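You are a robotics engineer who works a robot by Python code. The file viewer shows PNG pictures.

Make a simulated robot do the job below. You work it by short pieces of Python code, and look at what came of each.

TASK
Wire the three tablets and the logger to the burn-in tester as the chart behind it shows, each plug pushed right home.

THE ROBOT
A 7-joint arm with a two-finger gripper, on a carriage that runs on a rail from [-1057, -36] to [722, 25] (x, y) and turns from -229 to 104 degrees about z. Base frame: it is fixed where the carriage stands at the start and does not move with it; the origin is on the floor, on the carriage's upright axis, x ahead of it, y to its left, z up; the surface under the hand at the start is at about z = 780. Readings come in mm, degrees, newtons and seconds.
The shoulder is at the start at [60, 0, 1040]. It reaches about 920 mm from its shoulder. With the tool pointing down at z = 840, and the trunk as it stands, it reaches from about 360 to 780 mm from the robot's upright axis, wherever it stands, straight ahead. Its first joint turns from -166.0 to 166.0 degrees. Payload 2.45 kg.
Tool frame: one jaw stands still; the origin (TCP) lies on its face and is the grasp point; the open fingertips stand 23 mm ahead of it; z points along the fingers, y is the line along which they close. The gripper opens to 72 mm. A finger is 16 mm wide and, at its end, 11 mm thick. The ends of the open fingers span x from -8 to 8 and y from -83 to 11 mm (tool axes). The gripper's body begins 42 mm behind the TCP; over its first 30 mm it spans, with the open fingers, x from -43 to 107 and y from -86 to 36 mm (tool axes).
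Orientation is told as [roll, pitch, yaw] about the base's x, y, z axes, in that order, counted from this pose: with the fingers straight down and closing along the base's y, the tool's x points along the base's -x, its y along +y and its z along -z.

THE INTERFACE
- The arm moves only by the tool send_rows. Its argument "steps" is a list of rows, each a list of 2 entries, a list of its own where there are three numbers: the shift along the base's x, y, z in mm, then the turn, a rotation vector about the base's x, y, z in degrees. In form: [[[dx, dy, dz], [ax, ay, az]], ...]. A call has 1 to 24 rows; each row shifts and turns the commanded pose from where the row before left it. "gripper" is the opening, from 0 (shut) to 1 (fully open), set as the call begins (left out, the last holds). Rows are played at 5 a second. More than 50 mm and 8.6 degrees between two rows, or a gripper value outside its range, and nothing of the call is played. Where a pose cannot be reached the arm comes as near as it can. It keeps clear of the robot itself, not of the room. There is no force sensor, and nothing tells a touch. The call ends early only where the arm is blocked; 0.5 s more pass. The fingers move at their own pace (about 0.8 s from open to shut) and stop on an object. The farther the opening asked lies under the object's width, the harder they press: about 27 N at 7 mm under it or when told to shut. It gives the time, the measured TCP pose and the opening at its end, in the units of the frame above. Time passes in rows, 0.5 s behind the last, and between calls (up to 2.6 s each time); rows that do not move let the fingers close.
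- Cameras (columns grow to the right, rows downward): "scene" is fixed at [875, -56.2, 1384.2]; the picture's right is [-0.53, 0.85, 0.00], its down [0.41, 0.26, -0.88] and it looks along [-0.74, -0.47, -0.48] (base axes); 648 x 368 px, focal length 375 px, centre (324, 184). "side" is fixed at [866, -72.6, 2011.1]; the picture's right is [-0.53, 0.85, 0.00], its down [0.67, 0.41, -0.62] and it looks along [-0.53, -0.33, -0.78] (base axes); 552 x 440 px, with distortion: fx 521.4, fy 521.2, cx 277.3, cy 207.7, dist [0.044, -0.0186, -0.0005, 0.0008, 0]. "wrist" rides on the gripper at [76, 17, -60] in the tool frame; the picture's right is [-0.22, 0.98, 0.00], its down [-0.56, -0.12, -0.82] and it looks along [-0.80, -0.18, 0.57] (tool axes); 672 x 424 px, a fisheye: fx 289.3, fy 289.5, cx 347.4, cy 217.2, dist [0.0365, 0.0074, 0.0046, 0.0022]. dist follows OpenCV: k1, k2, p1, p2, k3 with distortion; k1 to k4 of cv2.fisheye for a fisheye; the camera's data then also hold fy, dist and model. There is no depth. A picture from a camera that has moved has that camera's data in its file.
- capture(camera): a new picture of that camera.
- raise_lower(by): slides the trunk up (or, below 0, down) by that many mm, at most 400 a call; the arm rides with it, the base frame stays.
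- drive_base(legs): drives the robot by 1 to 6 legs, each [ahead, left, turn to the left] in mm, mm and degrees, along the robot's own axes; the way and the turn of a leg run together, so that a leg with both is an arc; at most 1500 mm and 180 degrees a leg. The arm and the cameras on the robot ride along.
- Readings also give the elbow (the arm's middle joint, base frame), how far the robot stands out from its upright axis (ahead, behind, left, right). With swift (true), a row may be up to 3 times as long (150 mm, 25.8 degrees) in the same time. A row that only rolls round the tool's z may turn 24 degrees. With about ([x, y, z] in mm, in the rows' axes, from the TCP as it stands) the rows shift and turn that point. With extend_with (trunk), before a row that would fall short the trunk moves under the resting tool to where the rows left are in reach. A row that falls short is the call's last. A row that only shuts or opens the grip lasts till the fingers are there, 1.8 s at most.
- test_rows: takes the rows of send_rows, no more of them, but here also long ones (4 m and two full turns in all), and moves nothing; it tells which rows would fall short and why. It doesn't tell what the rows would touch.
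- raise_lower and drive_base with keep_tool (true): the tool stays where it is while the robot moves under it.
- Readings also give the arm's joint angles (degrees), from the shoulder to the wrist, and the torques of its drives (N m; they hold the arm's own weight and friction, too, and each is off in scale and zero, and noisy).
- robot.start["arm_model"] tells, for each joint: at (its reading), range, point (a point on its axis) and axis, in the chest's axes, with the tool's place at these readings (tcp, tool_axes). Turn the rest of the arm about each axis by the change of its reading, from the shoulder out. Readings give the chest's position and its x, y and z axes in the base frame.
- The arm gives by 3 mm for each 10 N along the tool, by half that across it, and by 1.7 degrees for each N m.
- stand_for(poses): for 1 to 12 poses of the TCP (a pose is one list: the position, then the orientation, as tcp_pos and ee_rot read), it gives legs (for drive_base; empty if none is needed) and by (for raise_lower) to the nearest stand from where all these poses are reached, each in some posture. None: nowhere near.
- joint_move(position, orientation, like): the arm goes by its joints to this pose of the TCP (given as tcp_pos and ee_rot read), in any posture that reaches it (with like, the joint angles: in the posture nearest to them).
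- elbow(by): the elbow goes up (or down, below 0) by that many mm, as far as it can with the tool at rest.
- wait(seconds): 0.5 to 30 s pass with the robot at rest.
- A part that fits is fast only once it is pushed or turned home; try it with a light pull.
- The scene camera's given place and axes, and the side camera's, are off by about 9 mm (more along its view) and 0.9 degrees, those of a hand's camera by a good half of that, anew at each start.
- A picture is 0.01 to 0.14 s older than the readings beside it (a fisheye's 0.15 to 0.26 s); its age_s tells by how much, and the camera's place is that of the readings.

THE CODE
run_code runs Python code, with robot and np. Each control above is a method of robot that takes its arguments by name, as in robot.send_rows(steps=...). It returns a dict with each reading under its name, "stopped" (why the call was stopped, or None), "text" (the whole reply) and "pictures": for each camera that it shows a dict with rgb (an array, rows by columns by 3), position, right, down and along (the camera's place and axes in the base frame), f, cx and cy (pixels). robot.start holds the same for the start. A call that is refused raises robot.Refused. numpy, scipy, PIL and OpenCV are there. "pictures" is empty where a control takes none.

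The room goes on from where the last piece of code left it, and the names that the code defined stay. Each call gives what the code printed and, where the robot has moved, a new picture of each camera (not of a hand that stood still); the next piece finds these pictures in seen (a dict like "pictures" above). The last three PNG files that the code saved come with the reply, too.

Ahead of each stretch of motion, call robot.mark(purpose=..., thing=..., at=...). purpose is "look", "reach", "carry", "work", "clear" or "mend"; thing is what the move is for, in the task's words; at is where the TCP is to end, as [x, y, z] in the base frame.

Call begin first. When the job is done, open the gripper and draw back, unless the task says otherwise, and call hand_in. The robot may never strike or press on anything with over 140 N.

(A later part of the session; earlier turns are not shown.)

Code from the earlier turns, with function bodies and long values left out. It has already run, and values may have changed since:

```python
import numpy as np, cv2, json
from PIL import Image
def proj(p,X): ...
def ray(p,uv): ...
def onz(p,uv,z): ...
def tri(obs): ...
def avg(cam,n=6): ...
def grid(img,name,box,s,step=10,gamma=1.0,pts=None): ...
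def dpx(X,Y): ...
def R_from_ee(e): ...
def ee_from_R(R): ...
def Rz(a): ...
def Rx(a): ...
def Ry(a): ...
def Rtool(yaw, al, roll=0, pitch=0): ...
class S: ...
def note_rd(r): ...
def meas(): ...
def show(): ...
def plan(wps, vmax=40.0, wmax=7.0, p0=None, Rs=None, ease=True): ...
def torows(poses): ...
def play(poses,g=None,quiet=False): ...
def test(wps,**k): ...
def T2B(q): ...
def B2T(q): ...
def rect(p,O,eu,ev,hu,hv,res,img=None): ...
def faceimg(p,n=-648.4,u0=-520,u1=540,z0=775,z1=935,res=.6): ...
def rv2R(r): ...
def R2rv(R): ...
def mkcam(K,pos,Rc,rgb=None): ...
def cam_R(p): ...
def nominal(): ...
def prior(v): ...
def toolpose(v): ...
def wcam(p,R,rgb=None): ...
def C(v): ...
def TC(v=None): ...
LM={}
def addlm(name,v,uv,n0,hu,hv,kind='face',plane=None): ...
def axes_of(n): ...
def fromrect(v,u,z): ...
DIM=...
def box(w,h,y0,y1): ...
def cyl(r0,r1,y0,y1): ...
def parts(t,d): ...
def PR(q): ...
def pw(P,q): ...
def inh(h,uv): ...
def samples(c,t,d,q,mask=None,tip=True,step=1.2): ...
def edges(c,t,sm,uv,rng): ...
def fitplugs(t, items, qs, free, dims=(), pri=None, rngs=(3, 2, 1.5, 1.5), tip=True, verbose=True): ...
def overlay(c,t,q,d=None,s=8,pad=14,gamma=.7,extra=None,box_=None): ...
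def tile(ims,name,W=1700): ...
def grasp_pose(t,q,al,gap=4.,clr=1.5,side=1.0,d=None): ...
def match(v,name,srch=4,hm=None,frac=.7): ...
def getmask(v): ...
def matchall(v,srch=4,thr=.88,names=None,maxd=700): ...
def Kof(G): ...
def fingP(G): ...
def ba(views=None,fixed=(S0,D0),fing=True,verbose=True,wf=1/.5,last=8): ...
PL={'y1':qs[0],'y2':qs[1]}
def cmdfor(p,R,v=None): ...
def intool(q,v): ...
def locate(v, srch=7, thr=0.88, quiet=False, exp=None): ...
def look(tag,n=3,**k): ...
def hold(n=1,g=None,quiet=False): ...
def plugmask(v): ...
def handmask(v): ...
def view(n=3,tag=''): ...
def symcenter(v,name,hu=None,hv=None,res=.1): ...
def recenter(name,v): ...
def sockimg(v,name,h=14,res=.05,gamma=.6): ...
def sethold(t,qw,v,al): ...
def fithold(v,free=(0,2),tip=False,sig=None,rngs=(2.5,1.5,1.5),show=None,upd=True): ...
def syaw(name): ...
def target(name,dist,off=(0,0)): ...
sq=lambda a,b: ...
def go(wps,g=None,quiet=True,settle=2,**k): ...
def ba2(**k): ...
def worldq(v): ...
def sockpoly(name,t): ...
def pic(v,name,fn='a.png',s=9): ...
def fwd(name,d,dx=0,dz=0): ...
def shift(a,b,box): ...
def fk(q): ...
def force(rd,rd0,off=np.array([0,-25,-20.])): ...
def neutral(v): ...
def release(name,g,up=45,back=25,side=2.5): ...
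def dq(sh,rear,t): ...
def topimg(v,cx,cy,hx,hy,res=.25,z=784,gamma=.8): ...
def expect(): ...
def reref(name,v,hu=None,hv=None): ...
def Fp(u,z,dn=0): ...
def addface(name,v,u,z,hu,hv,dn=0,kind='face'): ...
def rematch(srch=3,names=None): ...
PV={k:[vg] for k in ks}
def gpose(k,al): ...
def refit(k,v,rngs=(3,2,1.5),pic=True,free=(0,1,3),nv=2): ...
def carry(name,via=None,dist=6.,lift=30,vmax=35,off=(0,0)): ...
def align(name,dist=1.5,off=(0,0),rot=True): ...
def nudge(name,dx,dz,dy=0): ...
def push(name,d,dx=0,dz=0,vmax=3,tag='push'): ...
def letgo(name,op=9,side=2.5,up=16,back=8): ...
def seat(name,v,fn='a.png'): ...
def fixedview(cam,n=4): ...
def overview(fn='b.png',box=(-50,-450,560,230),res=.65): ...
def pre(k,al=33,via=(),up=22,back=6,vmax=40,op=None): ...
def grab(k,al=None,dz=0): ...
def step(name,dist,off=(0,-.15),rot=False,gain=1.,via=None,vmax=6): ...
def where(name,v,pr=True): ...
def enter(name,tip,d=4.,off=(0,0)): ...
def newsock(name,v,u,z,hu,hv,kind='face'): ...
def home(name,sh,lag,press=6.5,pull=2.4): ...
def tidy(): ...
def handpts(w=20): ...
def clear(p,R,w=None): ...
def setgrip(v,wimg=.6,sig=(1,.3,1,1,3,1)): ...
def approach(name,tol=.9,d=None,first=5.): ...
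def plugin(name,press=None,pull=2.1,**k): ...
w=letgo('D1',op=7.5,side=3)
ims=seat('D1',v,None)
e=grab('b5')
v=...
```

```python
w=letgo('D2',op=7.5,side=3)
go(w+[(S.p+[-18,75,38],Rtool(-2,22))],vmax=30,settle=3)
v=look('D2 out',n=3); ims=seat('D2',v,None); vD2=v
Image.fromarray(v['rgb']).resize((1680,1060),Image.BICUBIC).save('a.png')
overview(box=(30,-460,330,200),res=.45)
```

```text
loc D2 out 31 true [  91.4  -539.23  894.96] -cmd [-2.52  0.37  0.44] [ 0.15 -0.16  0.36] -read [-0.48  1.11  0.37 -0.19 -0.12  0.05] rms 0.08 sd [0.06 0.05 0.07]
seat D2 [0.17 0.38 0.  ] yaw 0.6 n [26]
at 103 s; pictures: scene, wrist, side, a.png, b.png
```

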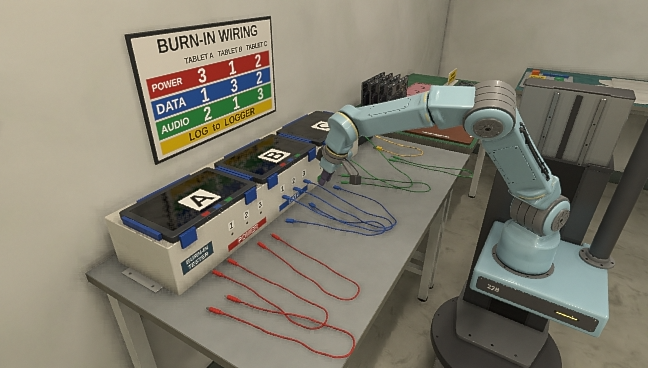

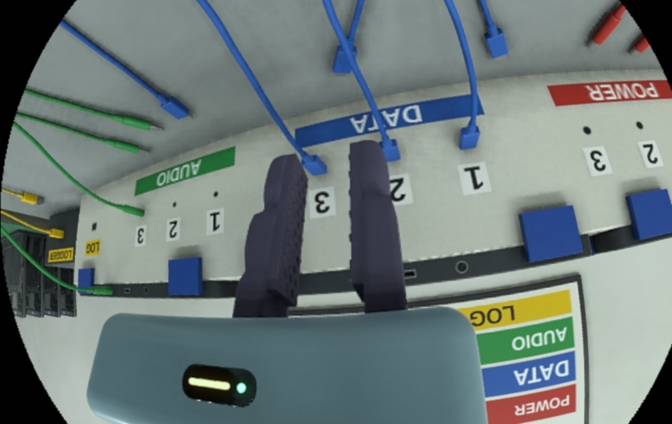

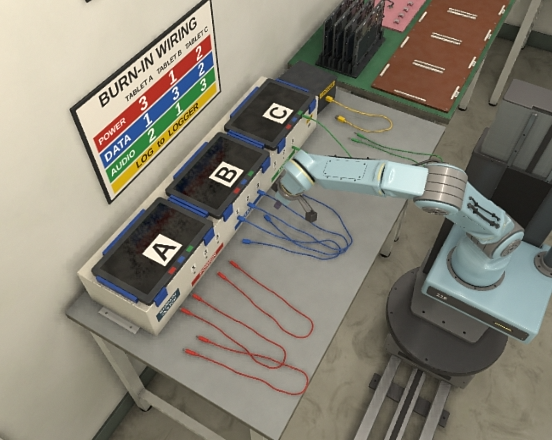

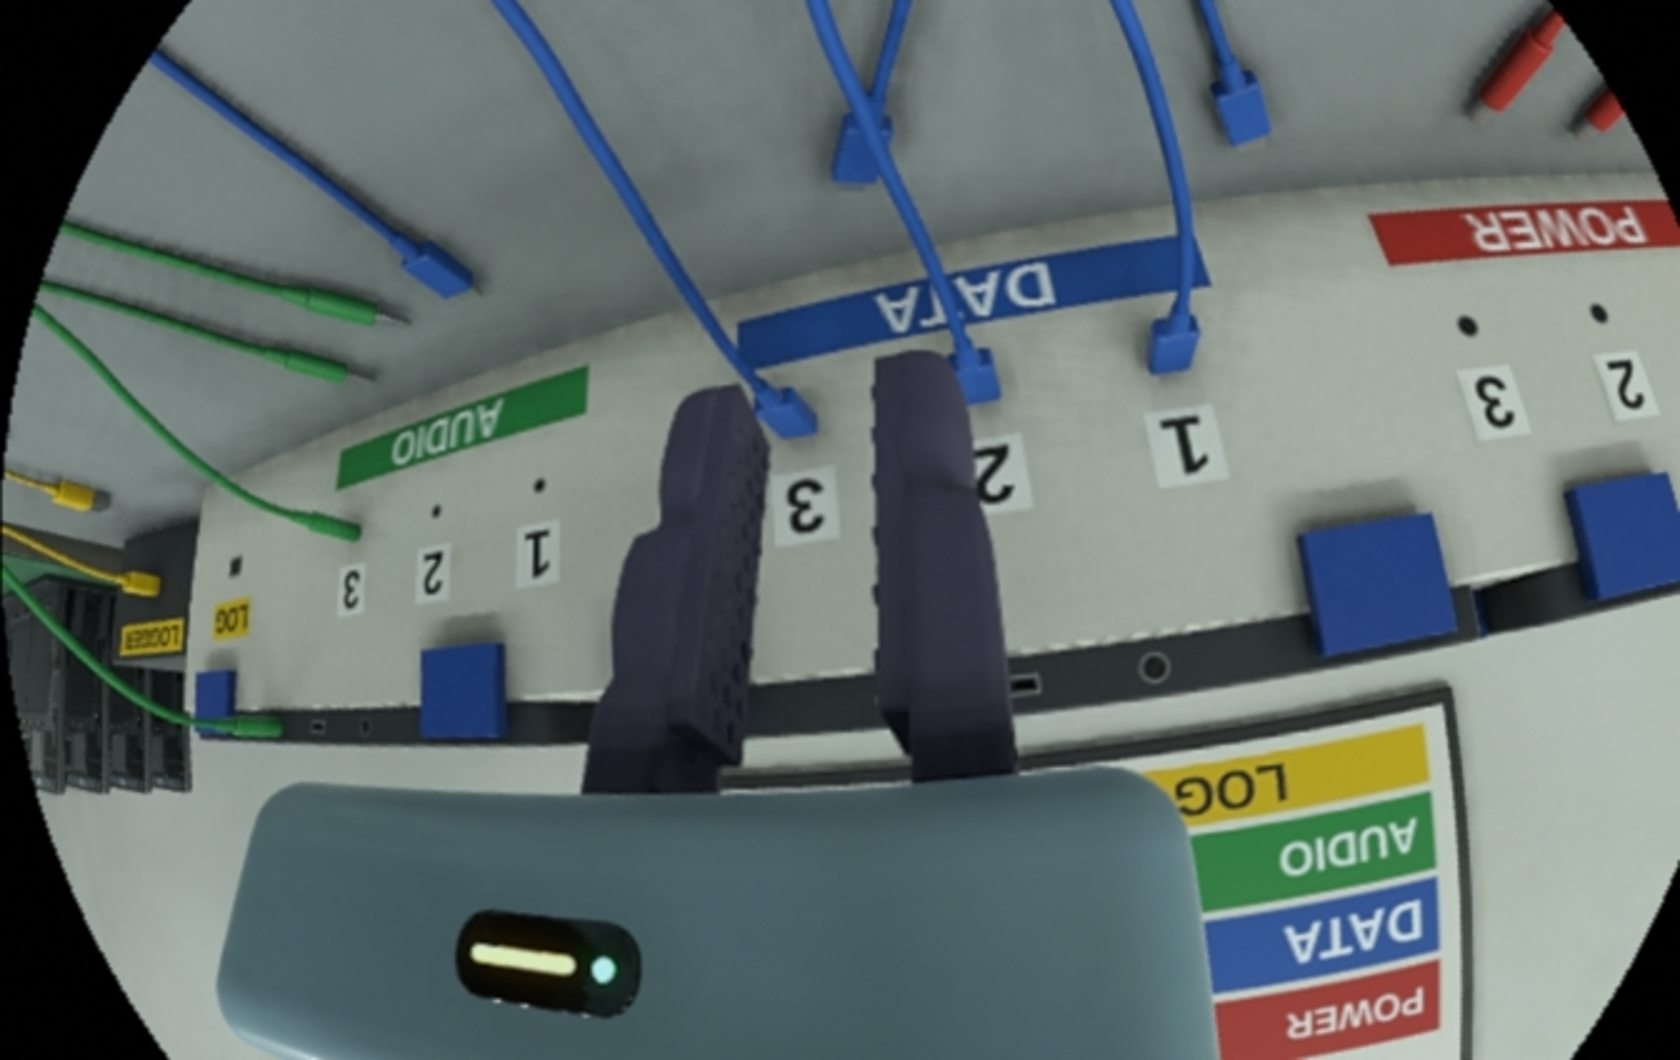

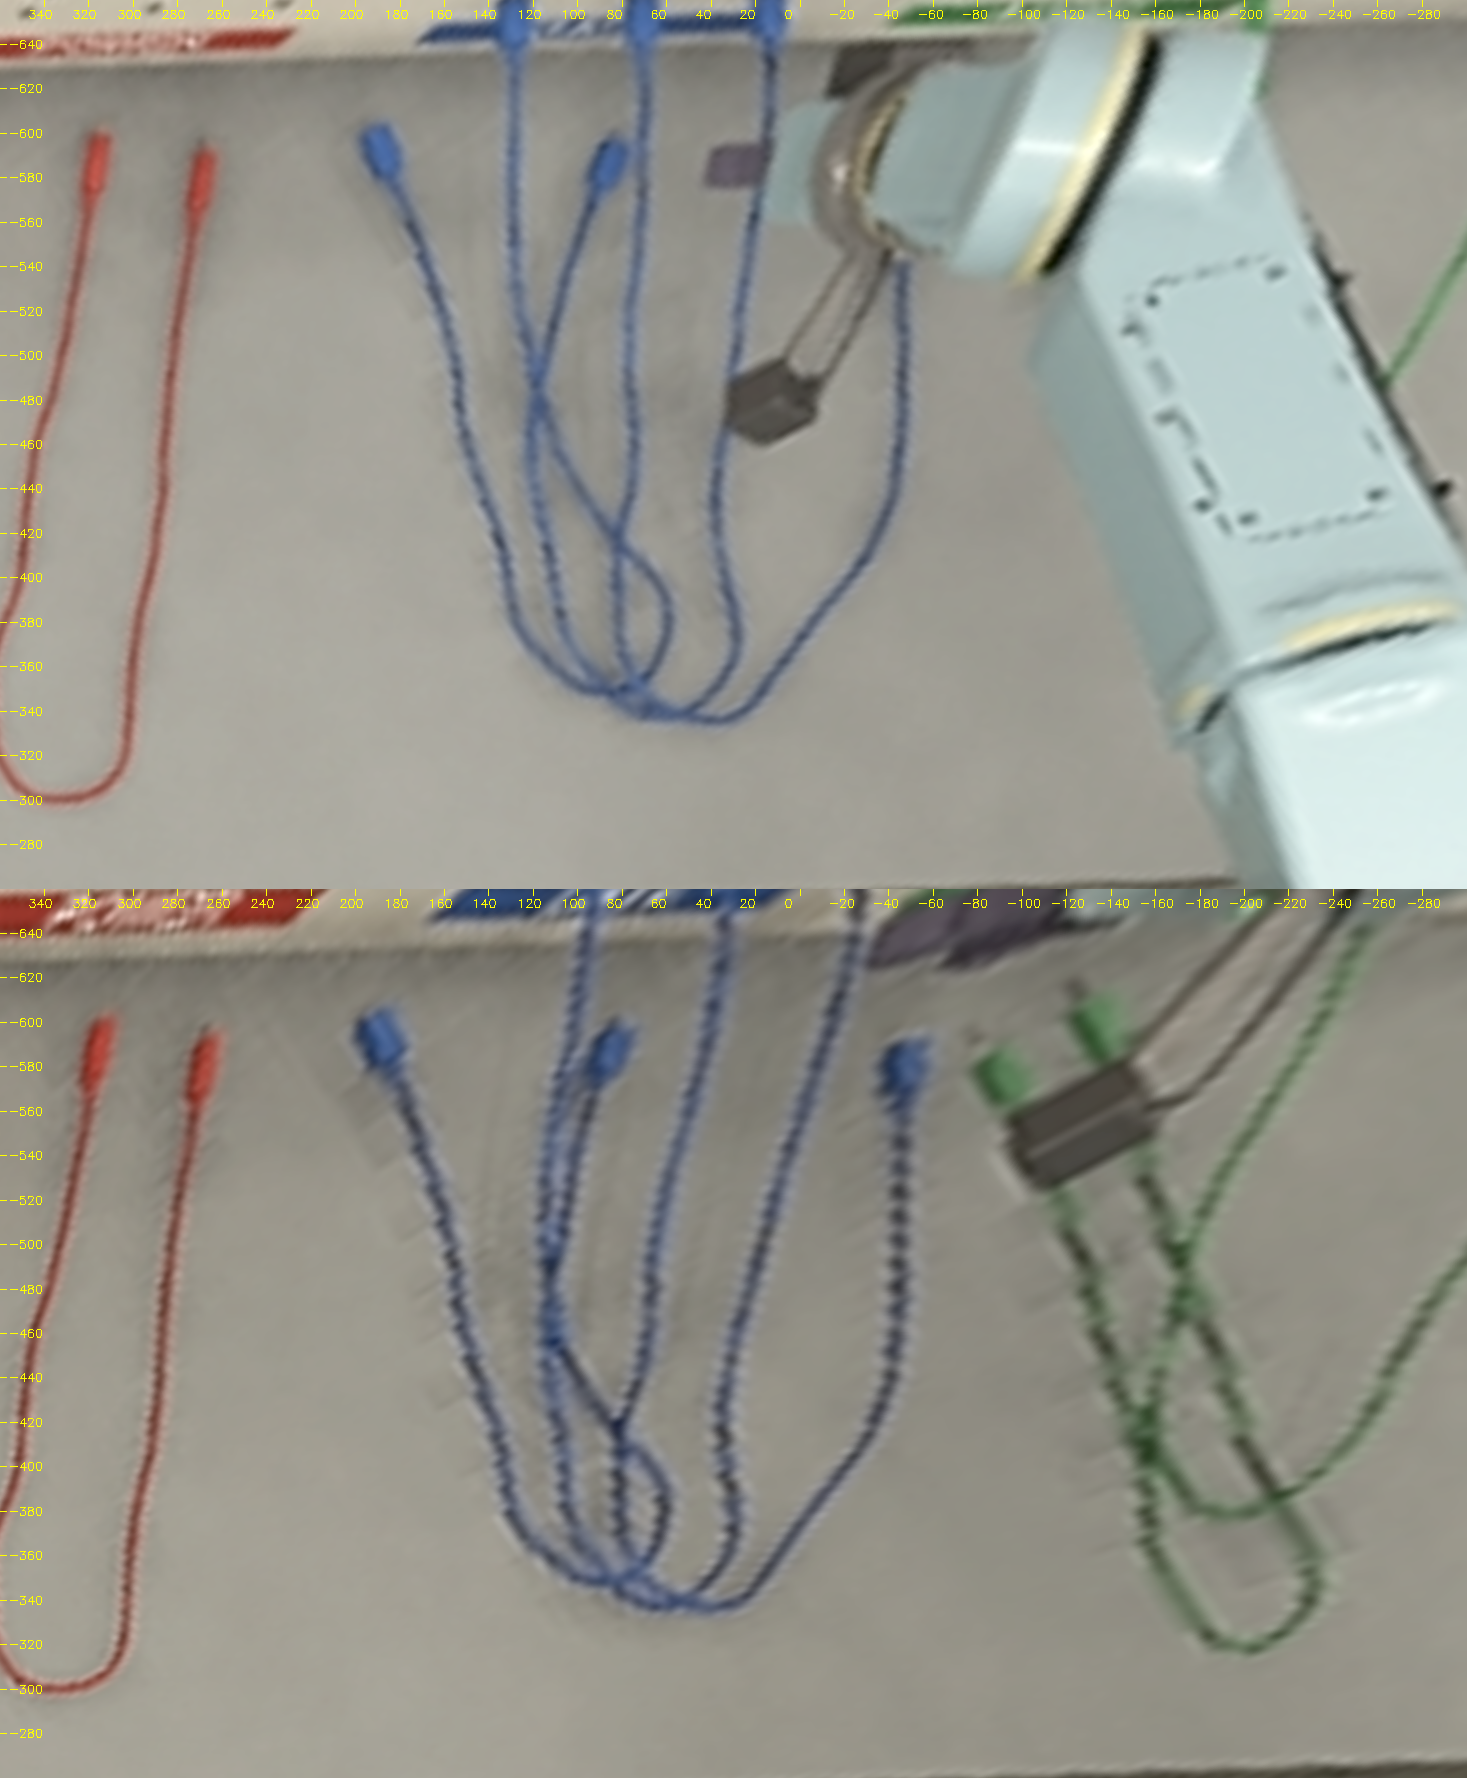

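```python
v=vD2; m=getmask(v).copy(); cv2.polylines(m,[np.array([(328,0),(340,28),(355,62),(372,100),(386,140)],np.int32)],False,1,12); v['hm']=m
a=onz(C(v),[(341.5,72),(346,52)],786.6); PL['b3']=dq(a[0],a[1],'B'); PL['b3'][2]=783.6; print(PL['b3'].round(1))
PV['b3']=[]; refit('b3',v,nv=1)
sd=S.side
def cablepts(v,pts,sidepts):
    # 3D points of a lead from its trace in the wrist picture and in the side picture
    out=[]; sp=np.array(sidepts,float); sp=np.vstack([np.linspace(sp[i],sp[i+1],20) for i in range(len(sp)-1)]); rs=ray(C(sd),sp); o2=C(sd)['position']; c=C(v)
    for uv in pts:
        d=ray(c,uv)[0]; n=np.cross(d,rs); dist=abs(n@(o2-c['position']))/np.linalg.norm(n,axis=1); j=dist.argmin(); out.append(tri([(c,uv),(C(sd),sp[j])])[0])
    return np.array(out)
for nm,w_,s_ in (('D2',[(386,138),(372,100),(355,62),(340,28),(328,0)],[(70,-650),(70,-600),(75,-540),(75,-480),(76,-440)]),('D3',[(303,155),(270,110),(240,58),(215,20),(203,0)],[(14,-650),(14,-610),(20,-560),(28,-500),(37,-450)])):
    print(nm,cablepts(v,w_,proj(C(sd),[[x,y,784] for x,y in s_])).round(0).tolist())
gp,gR=gpose('b3',33); print(gp.round(1),clear(gp,gR))
```

```text
[  82.5 -595.1  783.6  -22.6    0.     0. ]
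fit [(41, 0.19)] [[82.57, -595.95, 783.6, -24.31, 0.0, 0.0]] {}
  moved [ 0.11 -0.85  0.   -1.67  0.    0.  ]
D2 [[104.0, -608.0, 836.0], [101.0, -574.0, 830.0], [97.0, -553.0, 821.0], [95.0, -534.0, 816.0], [94.0, -520.0, 813.0]]
D3 [[60.0, -581.0, 851.0], [42.0, -573.0, 821.0], [52.0, -524.0, 827.0], [51.0, -505.0, 822.0], [49.0, -498.0, 816.0]]
[  98.  -578.5  805.1] {'D2': 27.6, 'face': 38.9}
at 103 s; pictures: a.png
```

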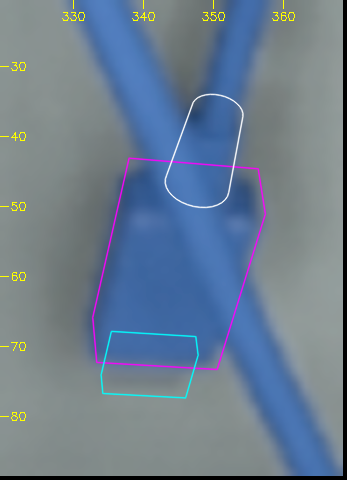

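```python
S.thing='blue data plug for tablet B'; S.al=33
PL['b3'][3]=-23.3; PL['b3'][1]=-595.5
gp,gR=gpose('b3',33); robot.mark(purpose='reach',thing=S.thing,at=gp.round().tolist())
go([cmdfor([133,-560,868],gR),cmdfor([133,-568,822],gR)],g=11/72,vmax=25,settle=0)
go([cmdfor(gp+Rz(PL['b3'][3])@[0,4,16],gR)],g=19.2/72,vmax=14,settle=3)
v=look('b3 pre'); PV['b3']=[]; refit('b3',v,nv=1)
Image.fromarray(v['rgb']).resize((1344,848),Image.BICUBIC).save('b.png')
```

```text
loc b3 pre 11 true [ 100.57 -575.77  820.47] -cmd [-1.18 -1.29 -0.24] [ 0.17 -0.2   0.05] -read [-0.65  0.54 -1.11 -0.03  0.04  0.01] rms 0.07 sd [0.04 0.13 0.16]
fit [(77, 0.15)] [[81.79, -596.45, 783.6, -22.58, 0.0, 0.0]] {}
  moved [-0.78 -0.95  0.    0.72  0.    0.  ]
at 106 s; pictures: scene, wrist, side, a.png, b.png
```

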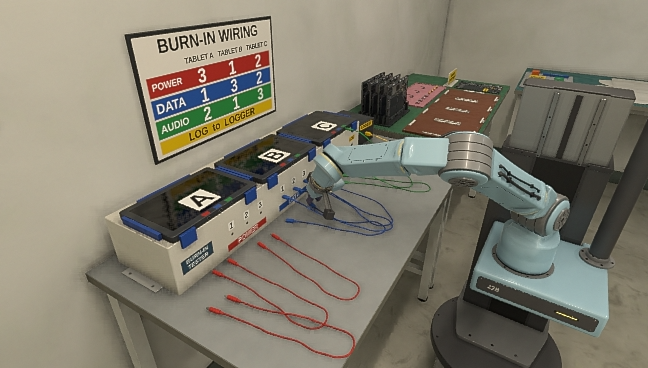

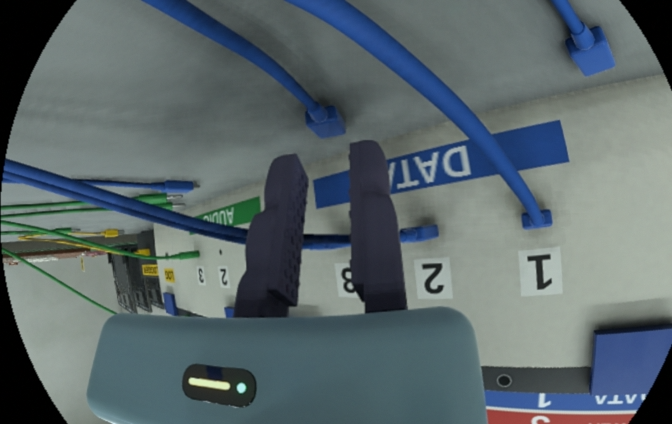

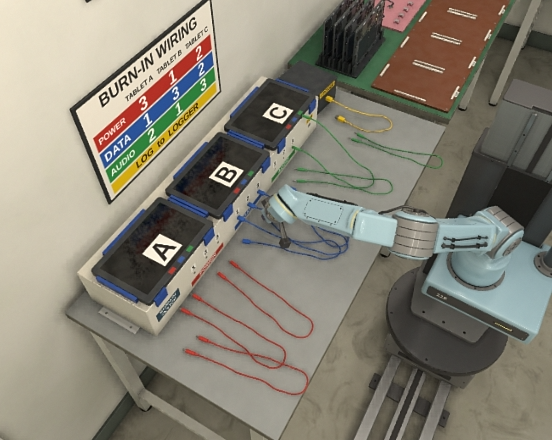

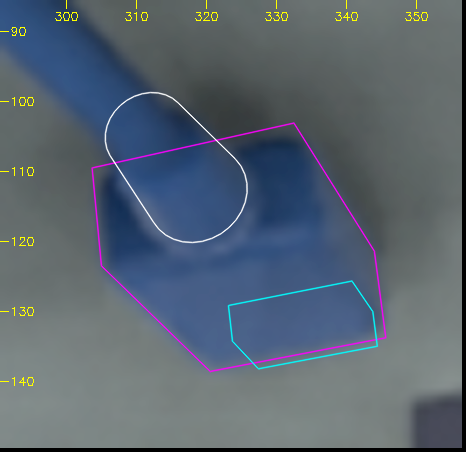

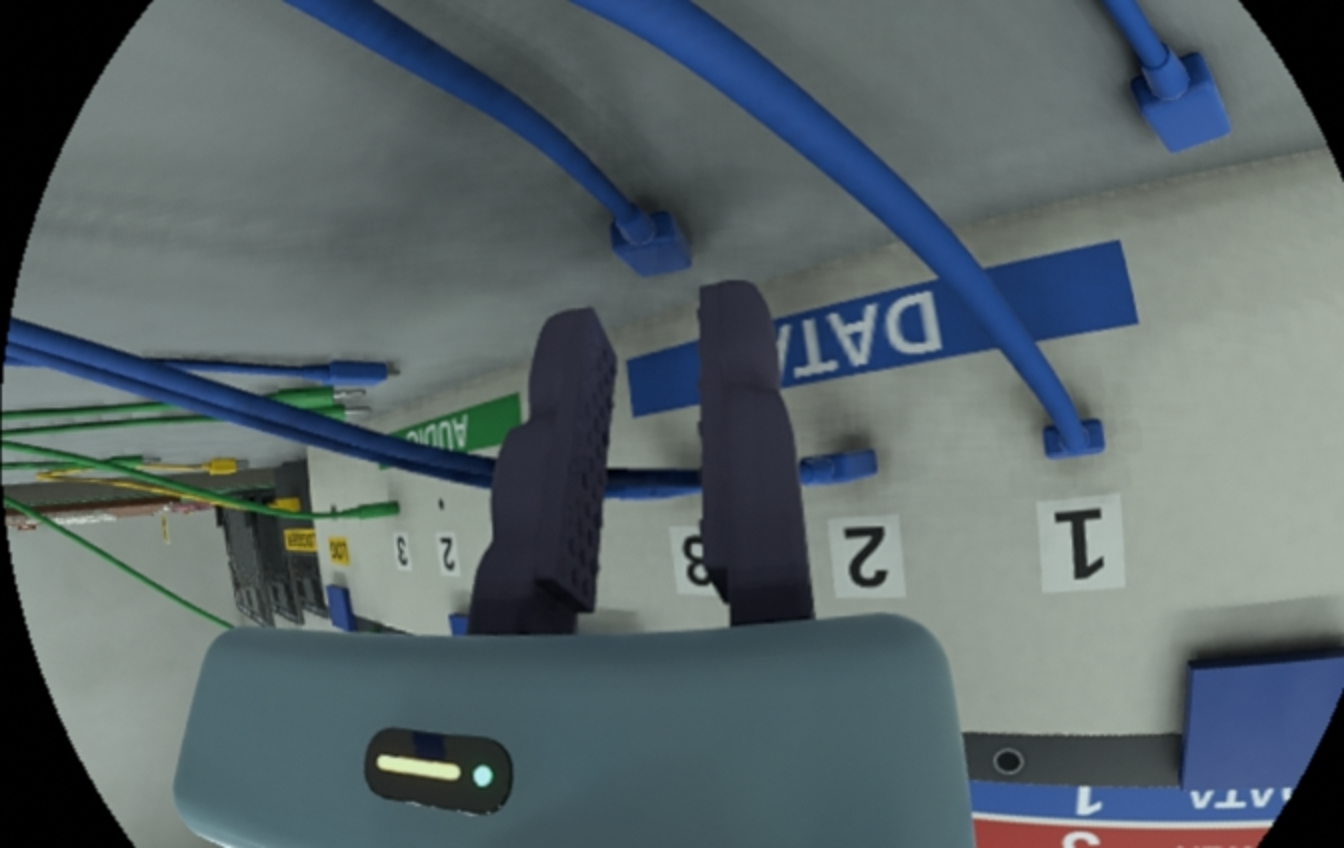

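```python
qs,_=fitplugs('B',[(C(u),getmask(u),0) for u in (vD2,v)],[PL['b3']],[0,1,2,3,4],tip=False,pri=lambda Q,D:[(Q[0][2]-783.6)/.5])
PL['b3']=qs[0].copy(); qb3=qs[0].copy(); PL['b3'][2]=783.6
e=grab('b3')
```

```text
fit [(39, 0.3), (74, 0.11)] [[82.51, -595.37, 783.92, -23.63, 2.69, 0.0]] {}
t 108.2 tcp [  98.3 -577.6  804.1] dev [-0.58 -1.15 -1.29] [ 0.23 -0.31  0.04] w 11.4 stop None q [23.9, 54.8, -61.2, 89.0, 23.4, 43.0, 17.6] tq [-1.89, -19.67, -8.59, -6.04, -0.31, -0.67, -0.06]
  tcp-goal [-0.23 -0.35 -0.62] n 9
held [ -5.65 -21.92 -20.89   0.     2.62   0.  ] [0.02 2.62 0.01]
fit [(41, 0.13)] [[-5.62, -21.92, -20.13, 0.0, 1.94, 0.0]] {}
at 108 s; pictures: scene, wrist, side, a.png
```

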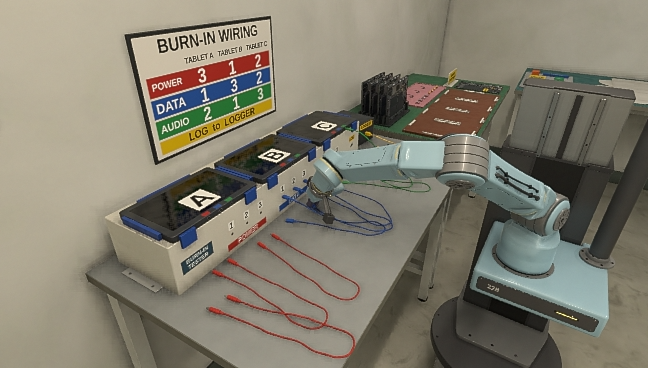

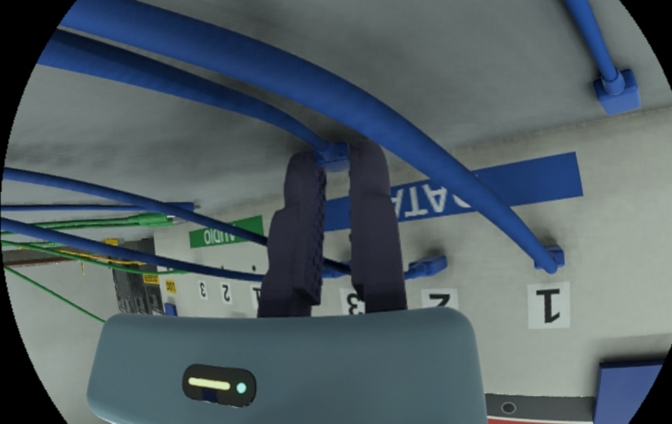

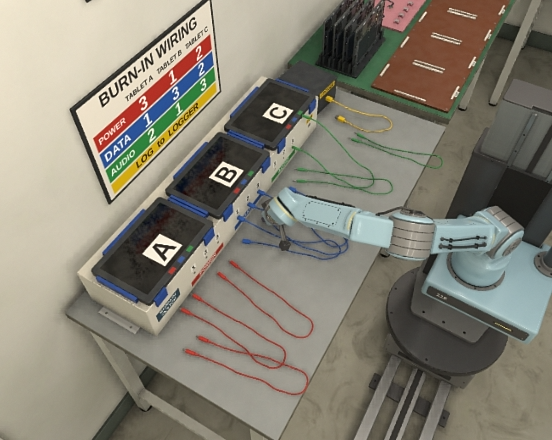

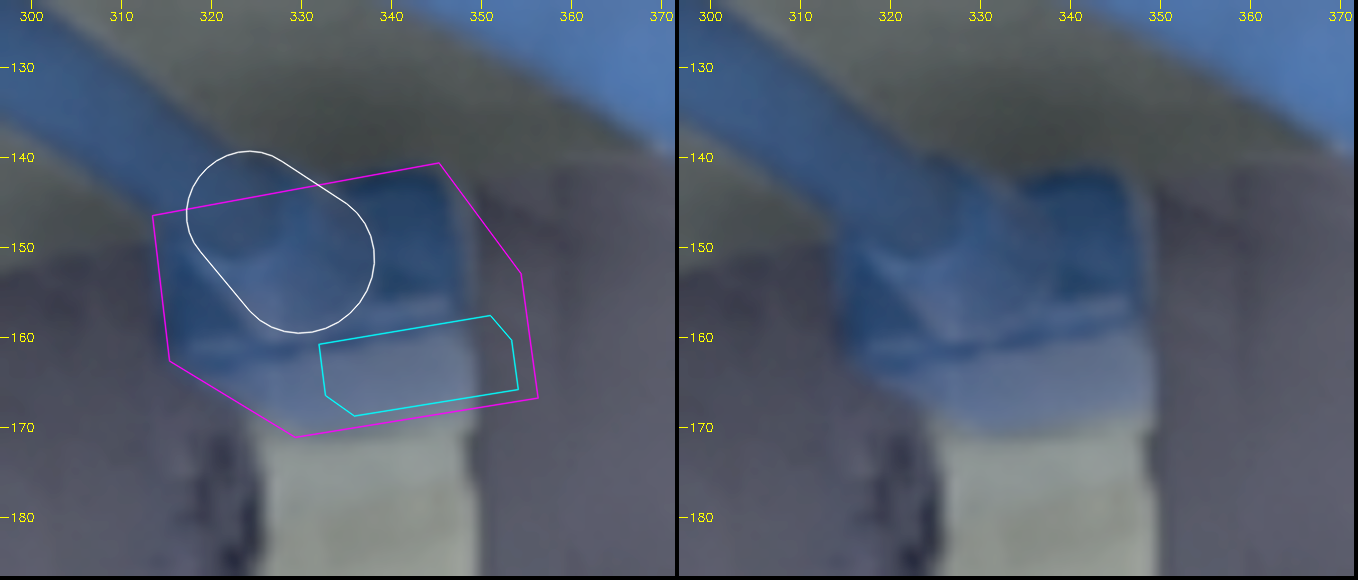

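```python
S.tmouth=S.rd['time_s']+.1
p,R=cmdfor(*target('Bb',DIM['B']['Lt']+9)); p0=S.p.copy()
v=carry('Bb',dist=9,via=[(p0+[3,3,7],S.R),(p0+[26,24,14],Rtool(-14,33)),(p0+[26,22,75],Rtool(-4,33)),(p+[0,16,0],R)],vmax=28); setgrip(v); where('Bb',v); pic(v,'Bb',s=10)
```

```text
t 110.7 tcp [ 107.7 -600.1  938.9] dev [-2.58  0.27  0.11] [0.32 0.05 0.24] w 11.4 stop None q [30.8, 39.6, -53.0, 81.0, 17.5, 45.9, -8.4] tq [-1.17, -18.8, -6.81, -7.97, -0.13, -0.8, -0.06]
loc Bb 9 26 true [ 108.27 -600.31  938.42] -cmd [-2.01  0.06 -0.37] [0.33 0.07 0.26] -read [0.83 0.29 0.1  0.03 0.01 0.02] rms 0.08 sd [0.05 0.05 0.05]
fit [(43, 0.06)] [[-5.54, -21.92, -19.66, 0.0, -0.23, 0.0]] {}
  plug moved in grip
  grip [ -5.54 -21.92 -19.66   0.    -0.23   0.  ]
   tip [-0.25 10.64  2.04] shoulder [-0.28 17.04  1.73] yaw,pitch,roll [ 0.24 -2.83  0.18]
at 111 s; pictures: scene, wrist, side, a.png
```

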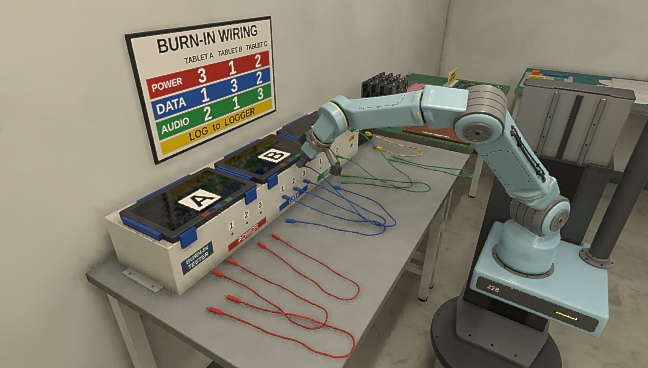

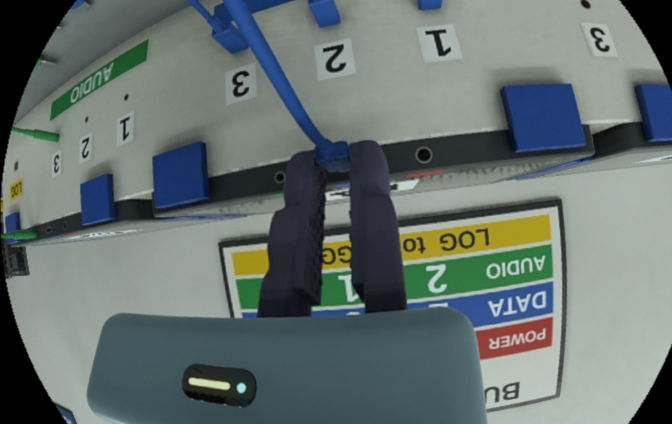

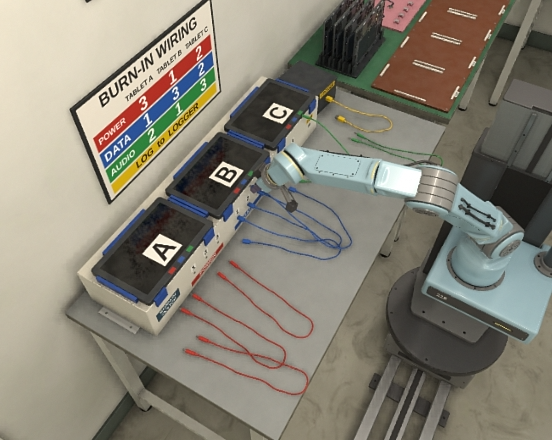

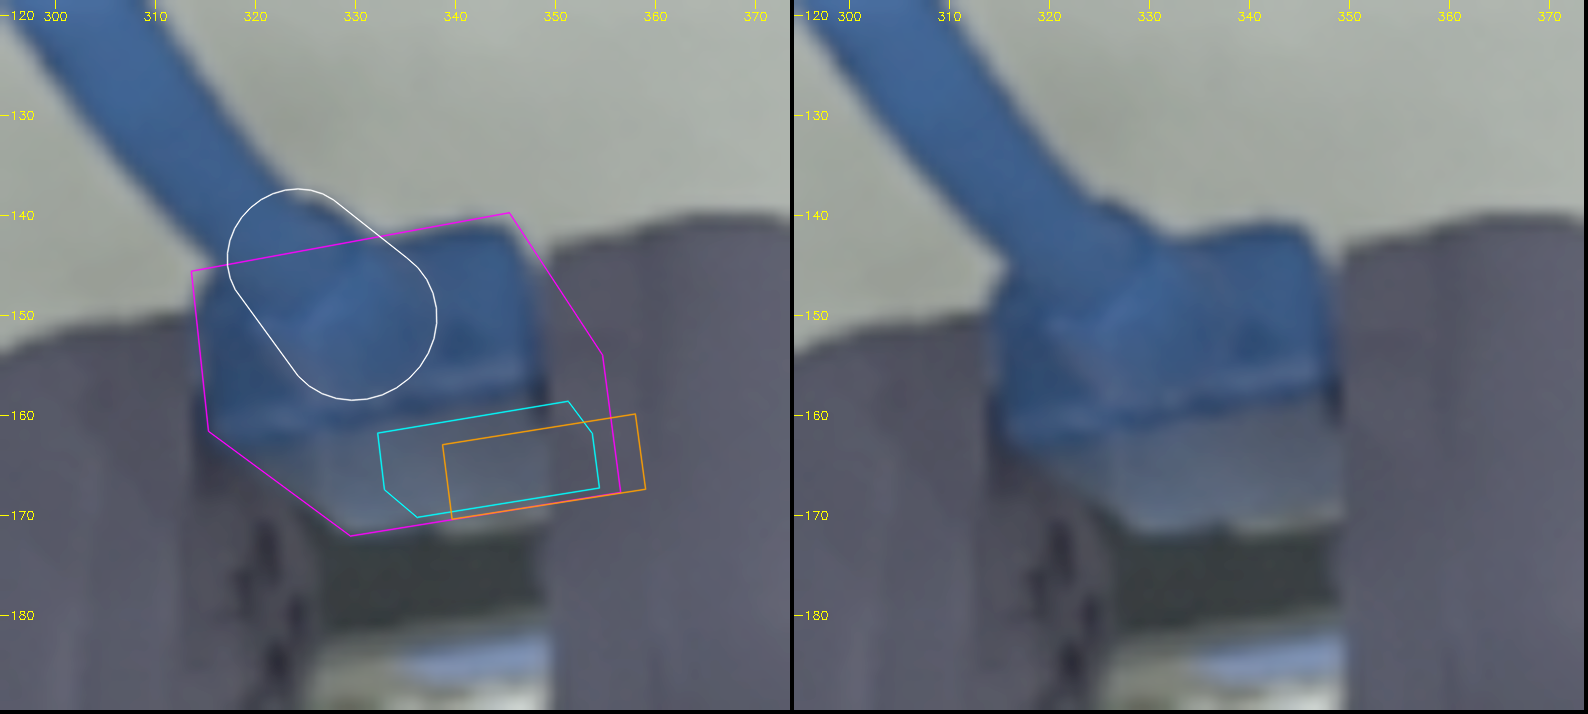

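```python
S.held['q'][[2,4]]=[-19.83,.5]
ok=plugin('Bb')
```

```text
step 5.0 bias [-1.3   0.27 -0.87] n 26 q [32.8, 40.6, -52.0, 78.0, 16.8, 49.8, -9.5]
   tip [ 0.97  5.1  -0.27] shoulder [ 0.94 11.5  -0.29] yaw,pitch,roll [ 0.23 -0.17 -0.11]
step 1.5 bias [-0.64  0.79 -1.02] n 26 q [33.3, 40.9, -51.8, 77.3, 16.8, 50.2, -9.6]
   tip [ 0.77  2.   -0.  ] shoulder [ 0.75  8.4  -0.02] yaw,pitch,roll [ 0.22 -0.16 -0.1 ]
in lag [0.31 2.56 0.23] F [  0.1 -11.6   2.6]
   tip [ 0.54 -2.71  0.  ] shoulder [0.53 3.69 0.06] yaw,pitch,roll [ 0.11  0.5  -0.16]
fit [(45, 0.11)] [[-5.55, -21.92, -19.45, 0.0, -1.52, 0.0]] {}
home lag [0.84 8.23 0.67] F [  1.6 -27.8   4.2] w 11.4
   tip [ 0.41 -6.34 -0.01] shoulder [0.43 0.06 0.14] yaw,pitch,roll [-0.19  1.37 -0.2 ]
   tab res {'Cb': [0.3, -0.1], 'Cr': [0.1, 0.0], 'Br': [0.2, -0.2], 'Bg': [-0.3, -0.1]}
fit [(45, 0.09)] [[-5.56, -21.92, -19.45, 0.0, -1.5, 0.0]] {}
pull lag [ 0.6  -1.37 -0.04] F [-2.7  1.9  1.2] w 11.4
   tip [ 0.35 -6.18  0.04] shoulder [0.33 0.22 0.02] yaw,pitch,roll [ 0.23 -0.16 -0.12]
HOLDS
at 117 s; pictures: scene, wrist, side, a.png
```

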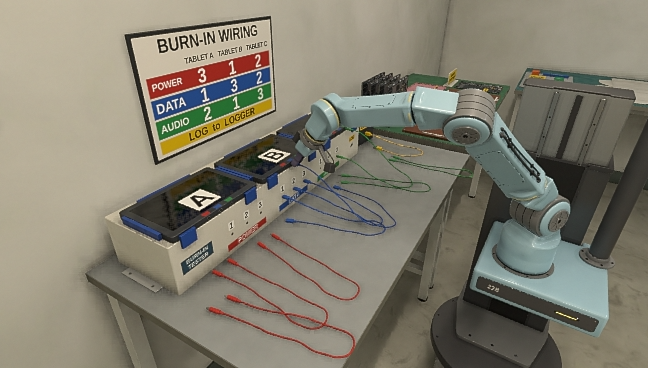

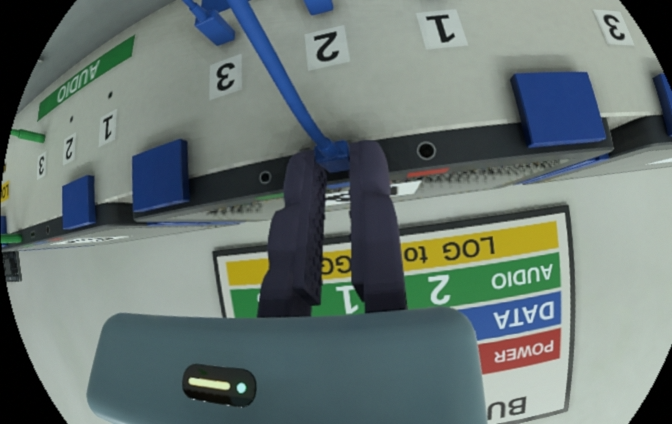

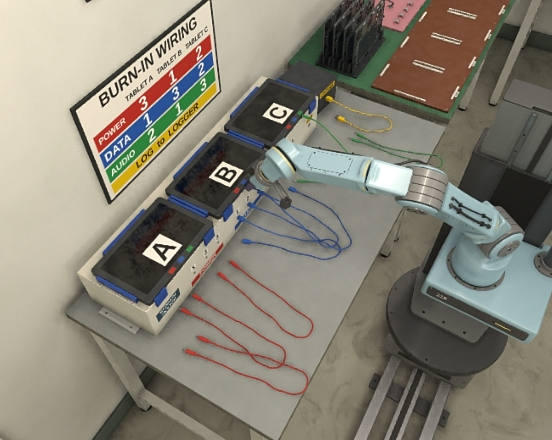

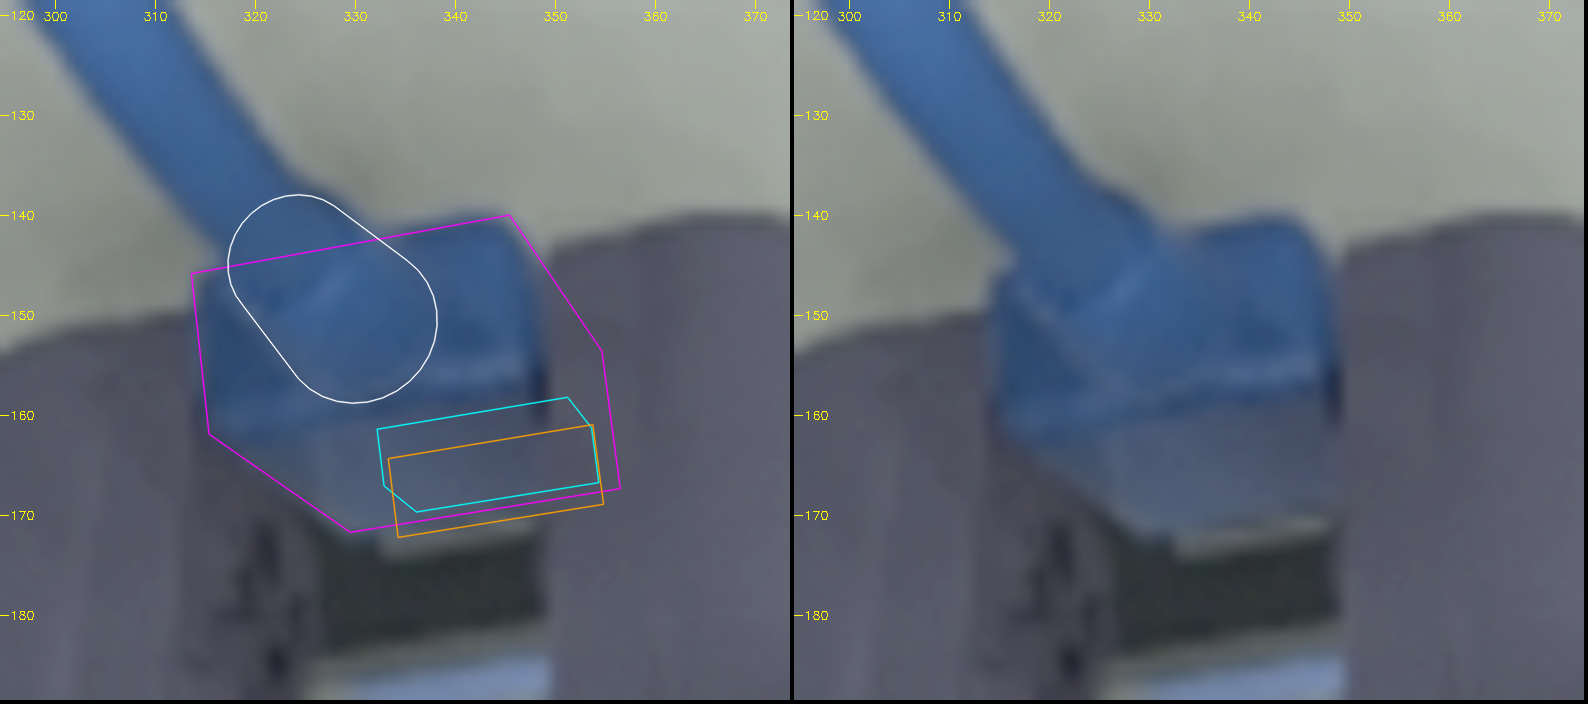

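```python
w=letgo('Bb',op=7.5,side=3)
go(w+[(S.p+[-22,45,42],Rtool(3,27))],vmax=30,settle=3)
v=look('Bb out',n=3); ims=seat('Bb',v,None); tile(list(ims),'a.png')
print({k:(proj(C(v),LM[k]['X'])[0]-u).round(1).tolist() for k,u in v['obs'].items() if LM[k]['kind']=='tab'})
S.thing='green audio plug for tablet B'
robot.mark(purpose='reach',thing=S.thing,at=[-90,-510,885])
go([([-20,-525,960],Rtool(10,24)),([-92,-512,885],Rtool(20,20))],g=17/72,settle=3)
v=look('g1 look'); vg1=v
Image.fromarray(v['rgb']).resize((1344,848),Image.BICUBIC).save('c.png')
for k in('g1','g2','b6'): PV[k]=[]; refit(k,v,nv=1,pic=False)
print(clear(*gpose('g1',33)))
```

```text
loc Bb out 37 true [  87.34 -573.85  980.21] -cmd [-2.17 -0.54 -0.53] [ 0.1  -0.12  0.35] -read [ 0.32  0.12 -0.57  0.06  0.03 -0.06] rms 0.14 sd [0.05 0.05 0.05]
seat Bb [ 0.   -0.32  0.  ] yaw 0.4 n [54]
{'Cb': [0.1, -0.0], 'Cr': [-0.0, 0.1], 'Br': [0.3, -0.1], 'Bg': [0.1, -0.2]}
loc g1 look 26 true [ -91.99 -510.76  885.32] -cmd [0.01 1.24 0.32] [0.16 0.15 0.35] -read [-0.36 -0.26 -0.41 -0.01  0.01  0.03] rms 0.12 sd [0.09 0.06 0.09]
fit [(61, 0.11)] [[-84.06, -585.97, 784.21, 28.32, 0.0, 0.0]] {}
  moved [0.76 0.55 0.   1.35 0.   0.  ]
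fit [(57, 0.14)] [[-128.65, -608.58, 784.25, 22.38, 0.0, 0.0]] {}
  moved [ 0.33  0.49  0.   -0.12  0.    0.  ]
fit [(51, 0.18)] [[-47.32, -590.34, 783.6, -0.08, 0.0, 0.0]] {}
  moved [-0.19  0.49  0.    0.59  0.    0.  ]
{'A3': 20.5, 'face': 46.8}
at 121 s; pictures: scene, wrist, side, a.png, c.png
```

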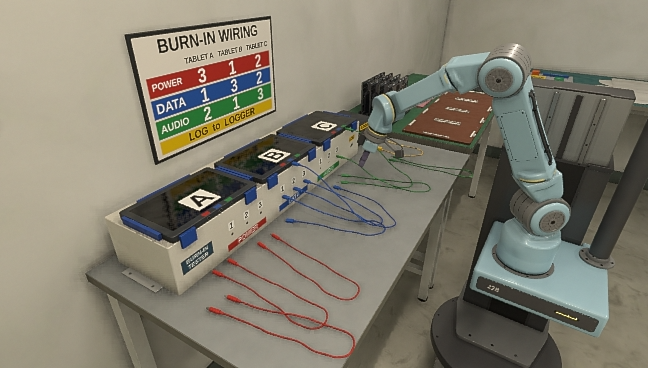

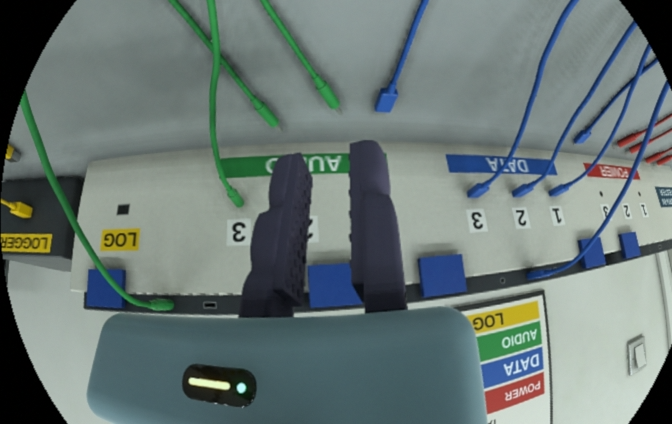

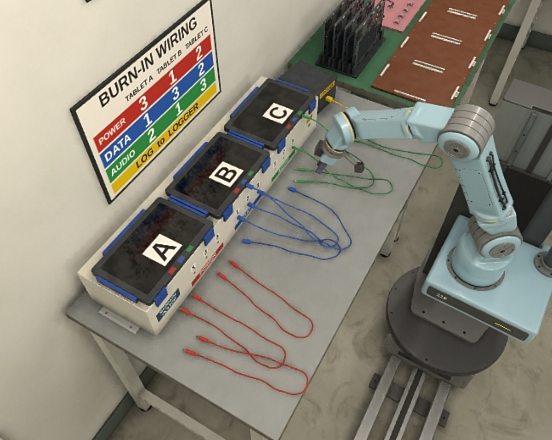

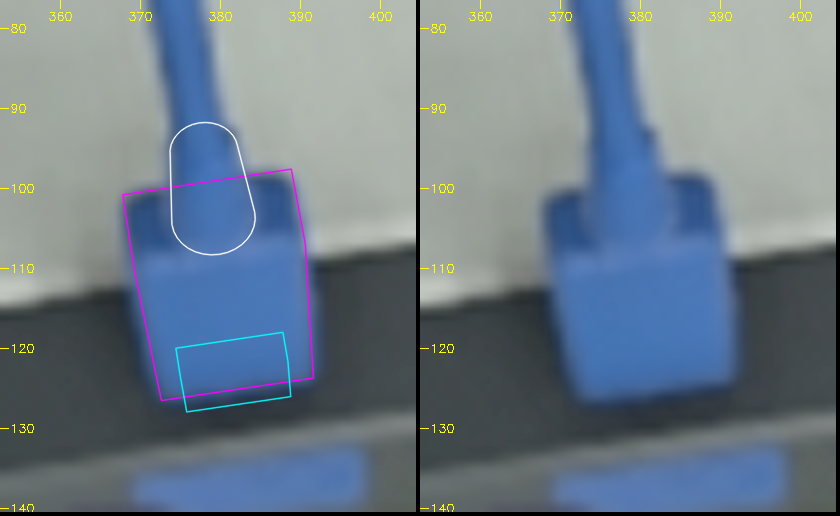

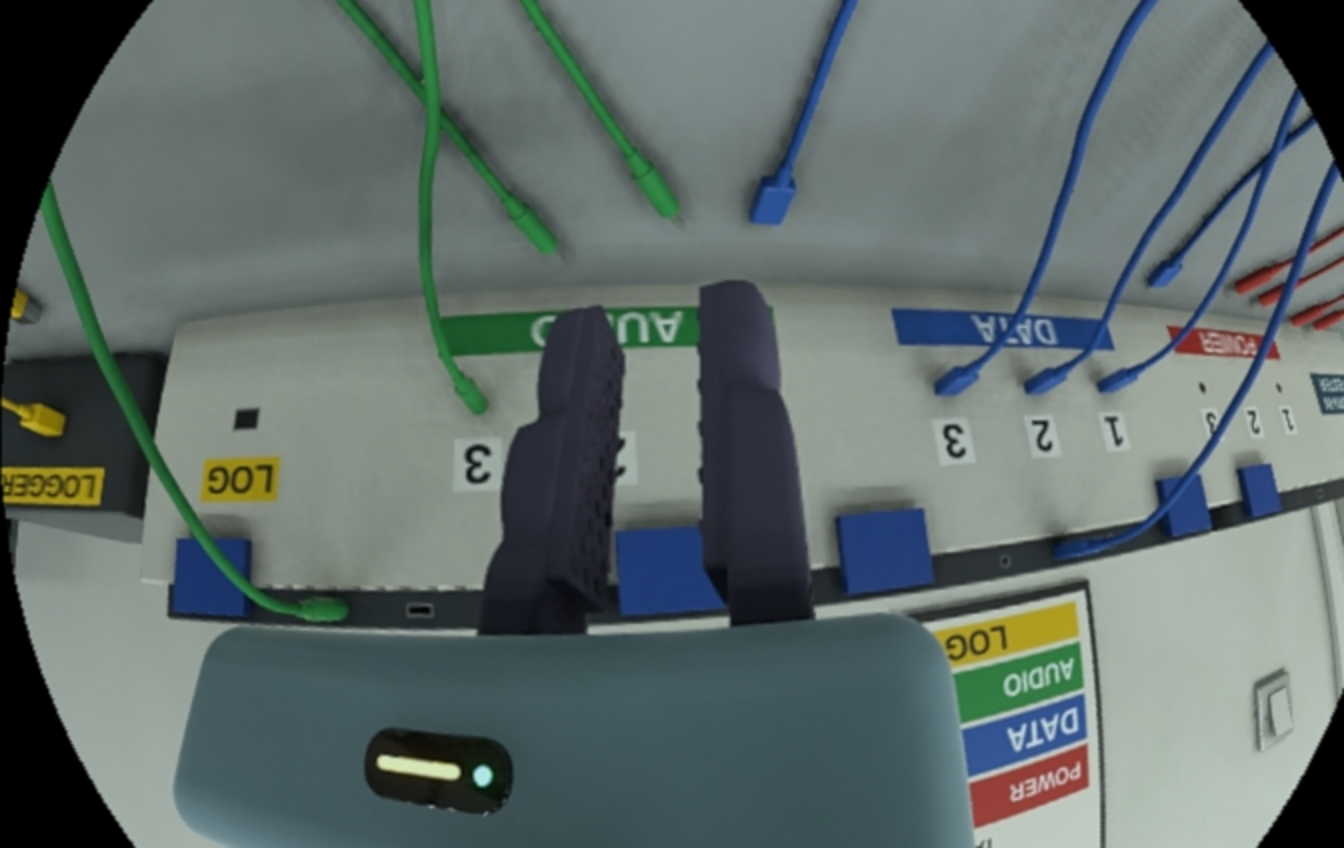

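```python
v=pre('g1')
e=grab('g1')
```

```text
loc g1 pre 17 true [ -91.06 -560.03  826.63] -cmd [ 2.25 -0.49  0.19] [0.16 0.18 0.29] -read [-0.22 -0.07  0.69 -0.02  0.01 -0.02] rms 0.13 sd [0.08 0.06 0.09]
fit [(61, 0.15), (74, 0.12)] [[-83.96, -586.09, 784.21, 28.2, 0.0, 0.0]] {}
  moved [ 0.1  -0.13  0.   -0.12  0.    0.  ]
t 124.9 tcp [ -92.5 -562.6  803.8] dev [ 0.05  0.61 -0.77] [0.2  0.1  0.35] w 8.5 stop None q [75.2, 29.6, -16.0, 110.7, 60.3, 26.9, -91.4] tq [-1.76, -16.6, -2.35, -6.99, 0.12, -0.23, -0.02]
  tcp-goal [-1.56  1.75 -0.29] n 15
held [ -3.8  -24.5  -20.23   0.    -0.06   0.  ] [-0.04 -0.06  0.1 ]
fit [(34, 0.18)] [[-3.67, -24.5, -19.88, 0.0, 0.98, 0.0]] {}
at 125 s; pictures: scene, wrist, side, a.png
```

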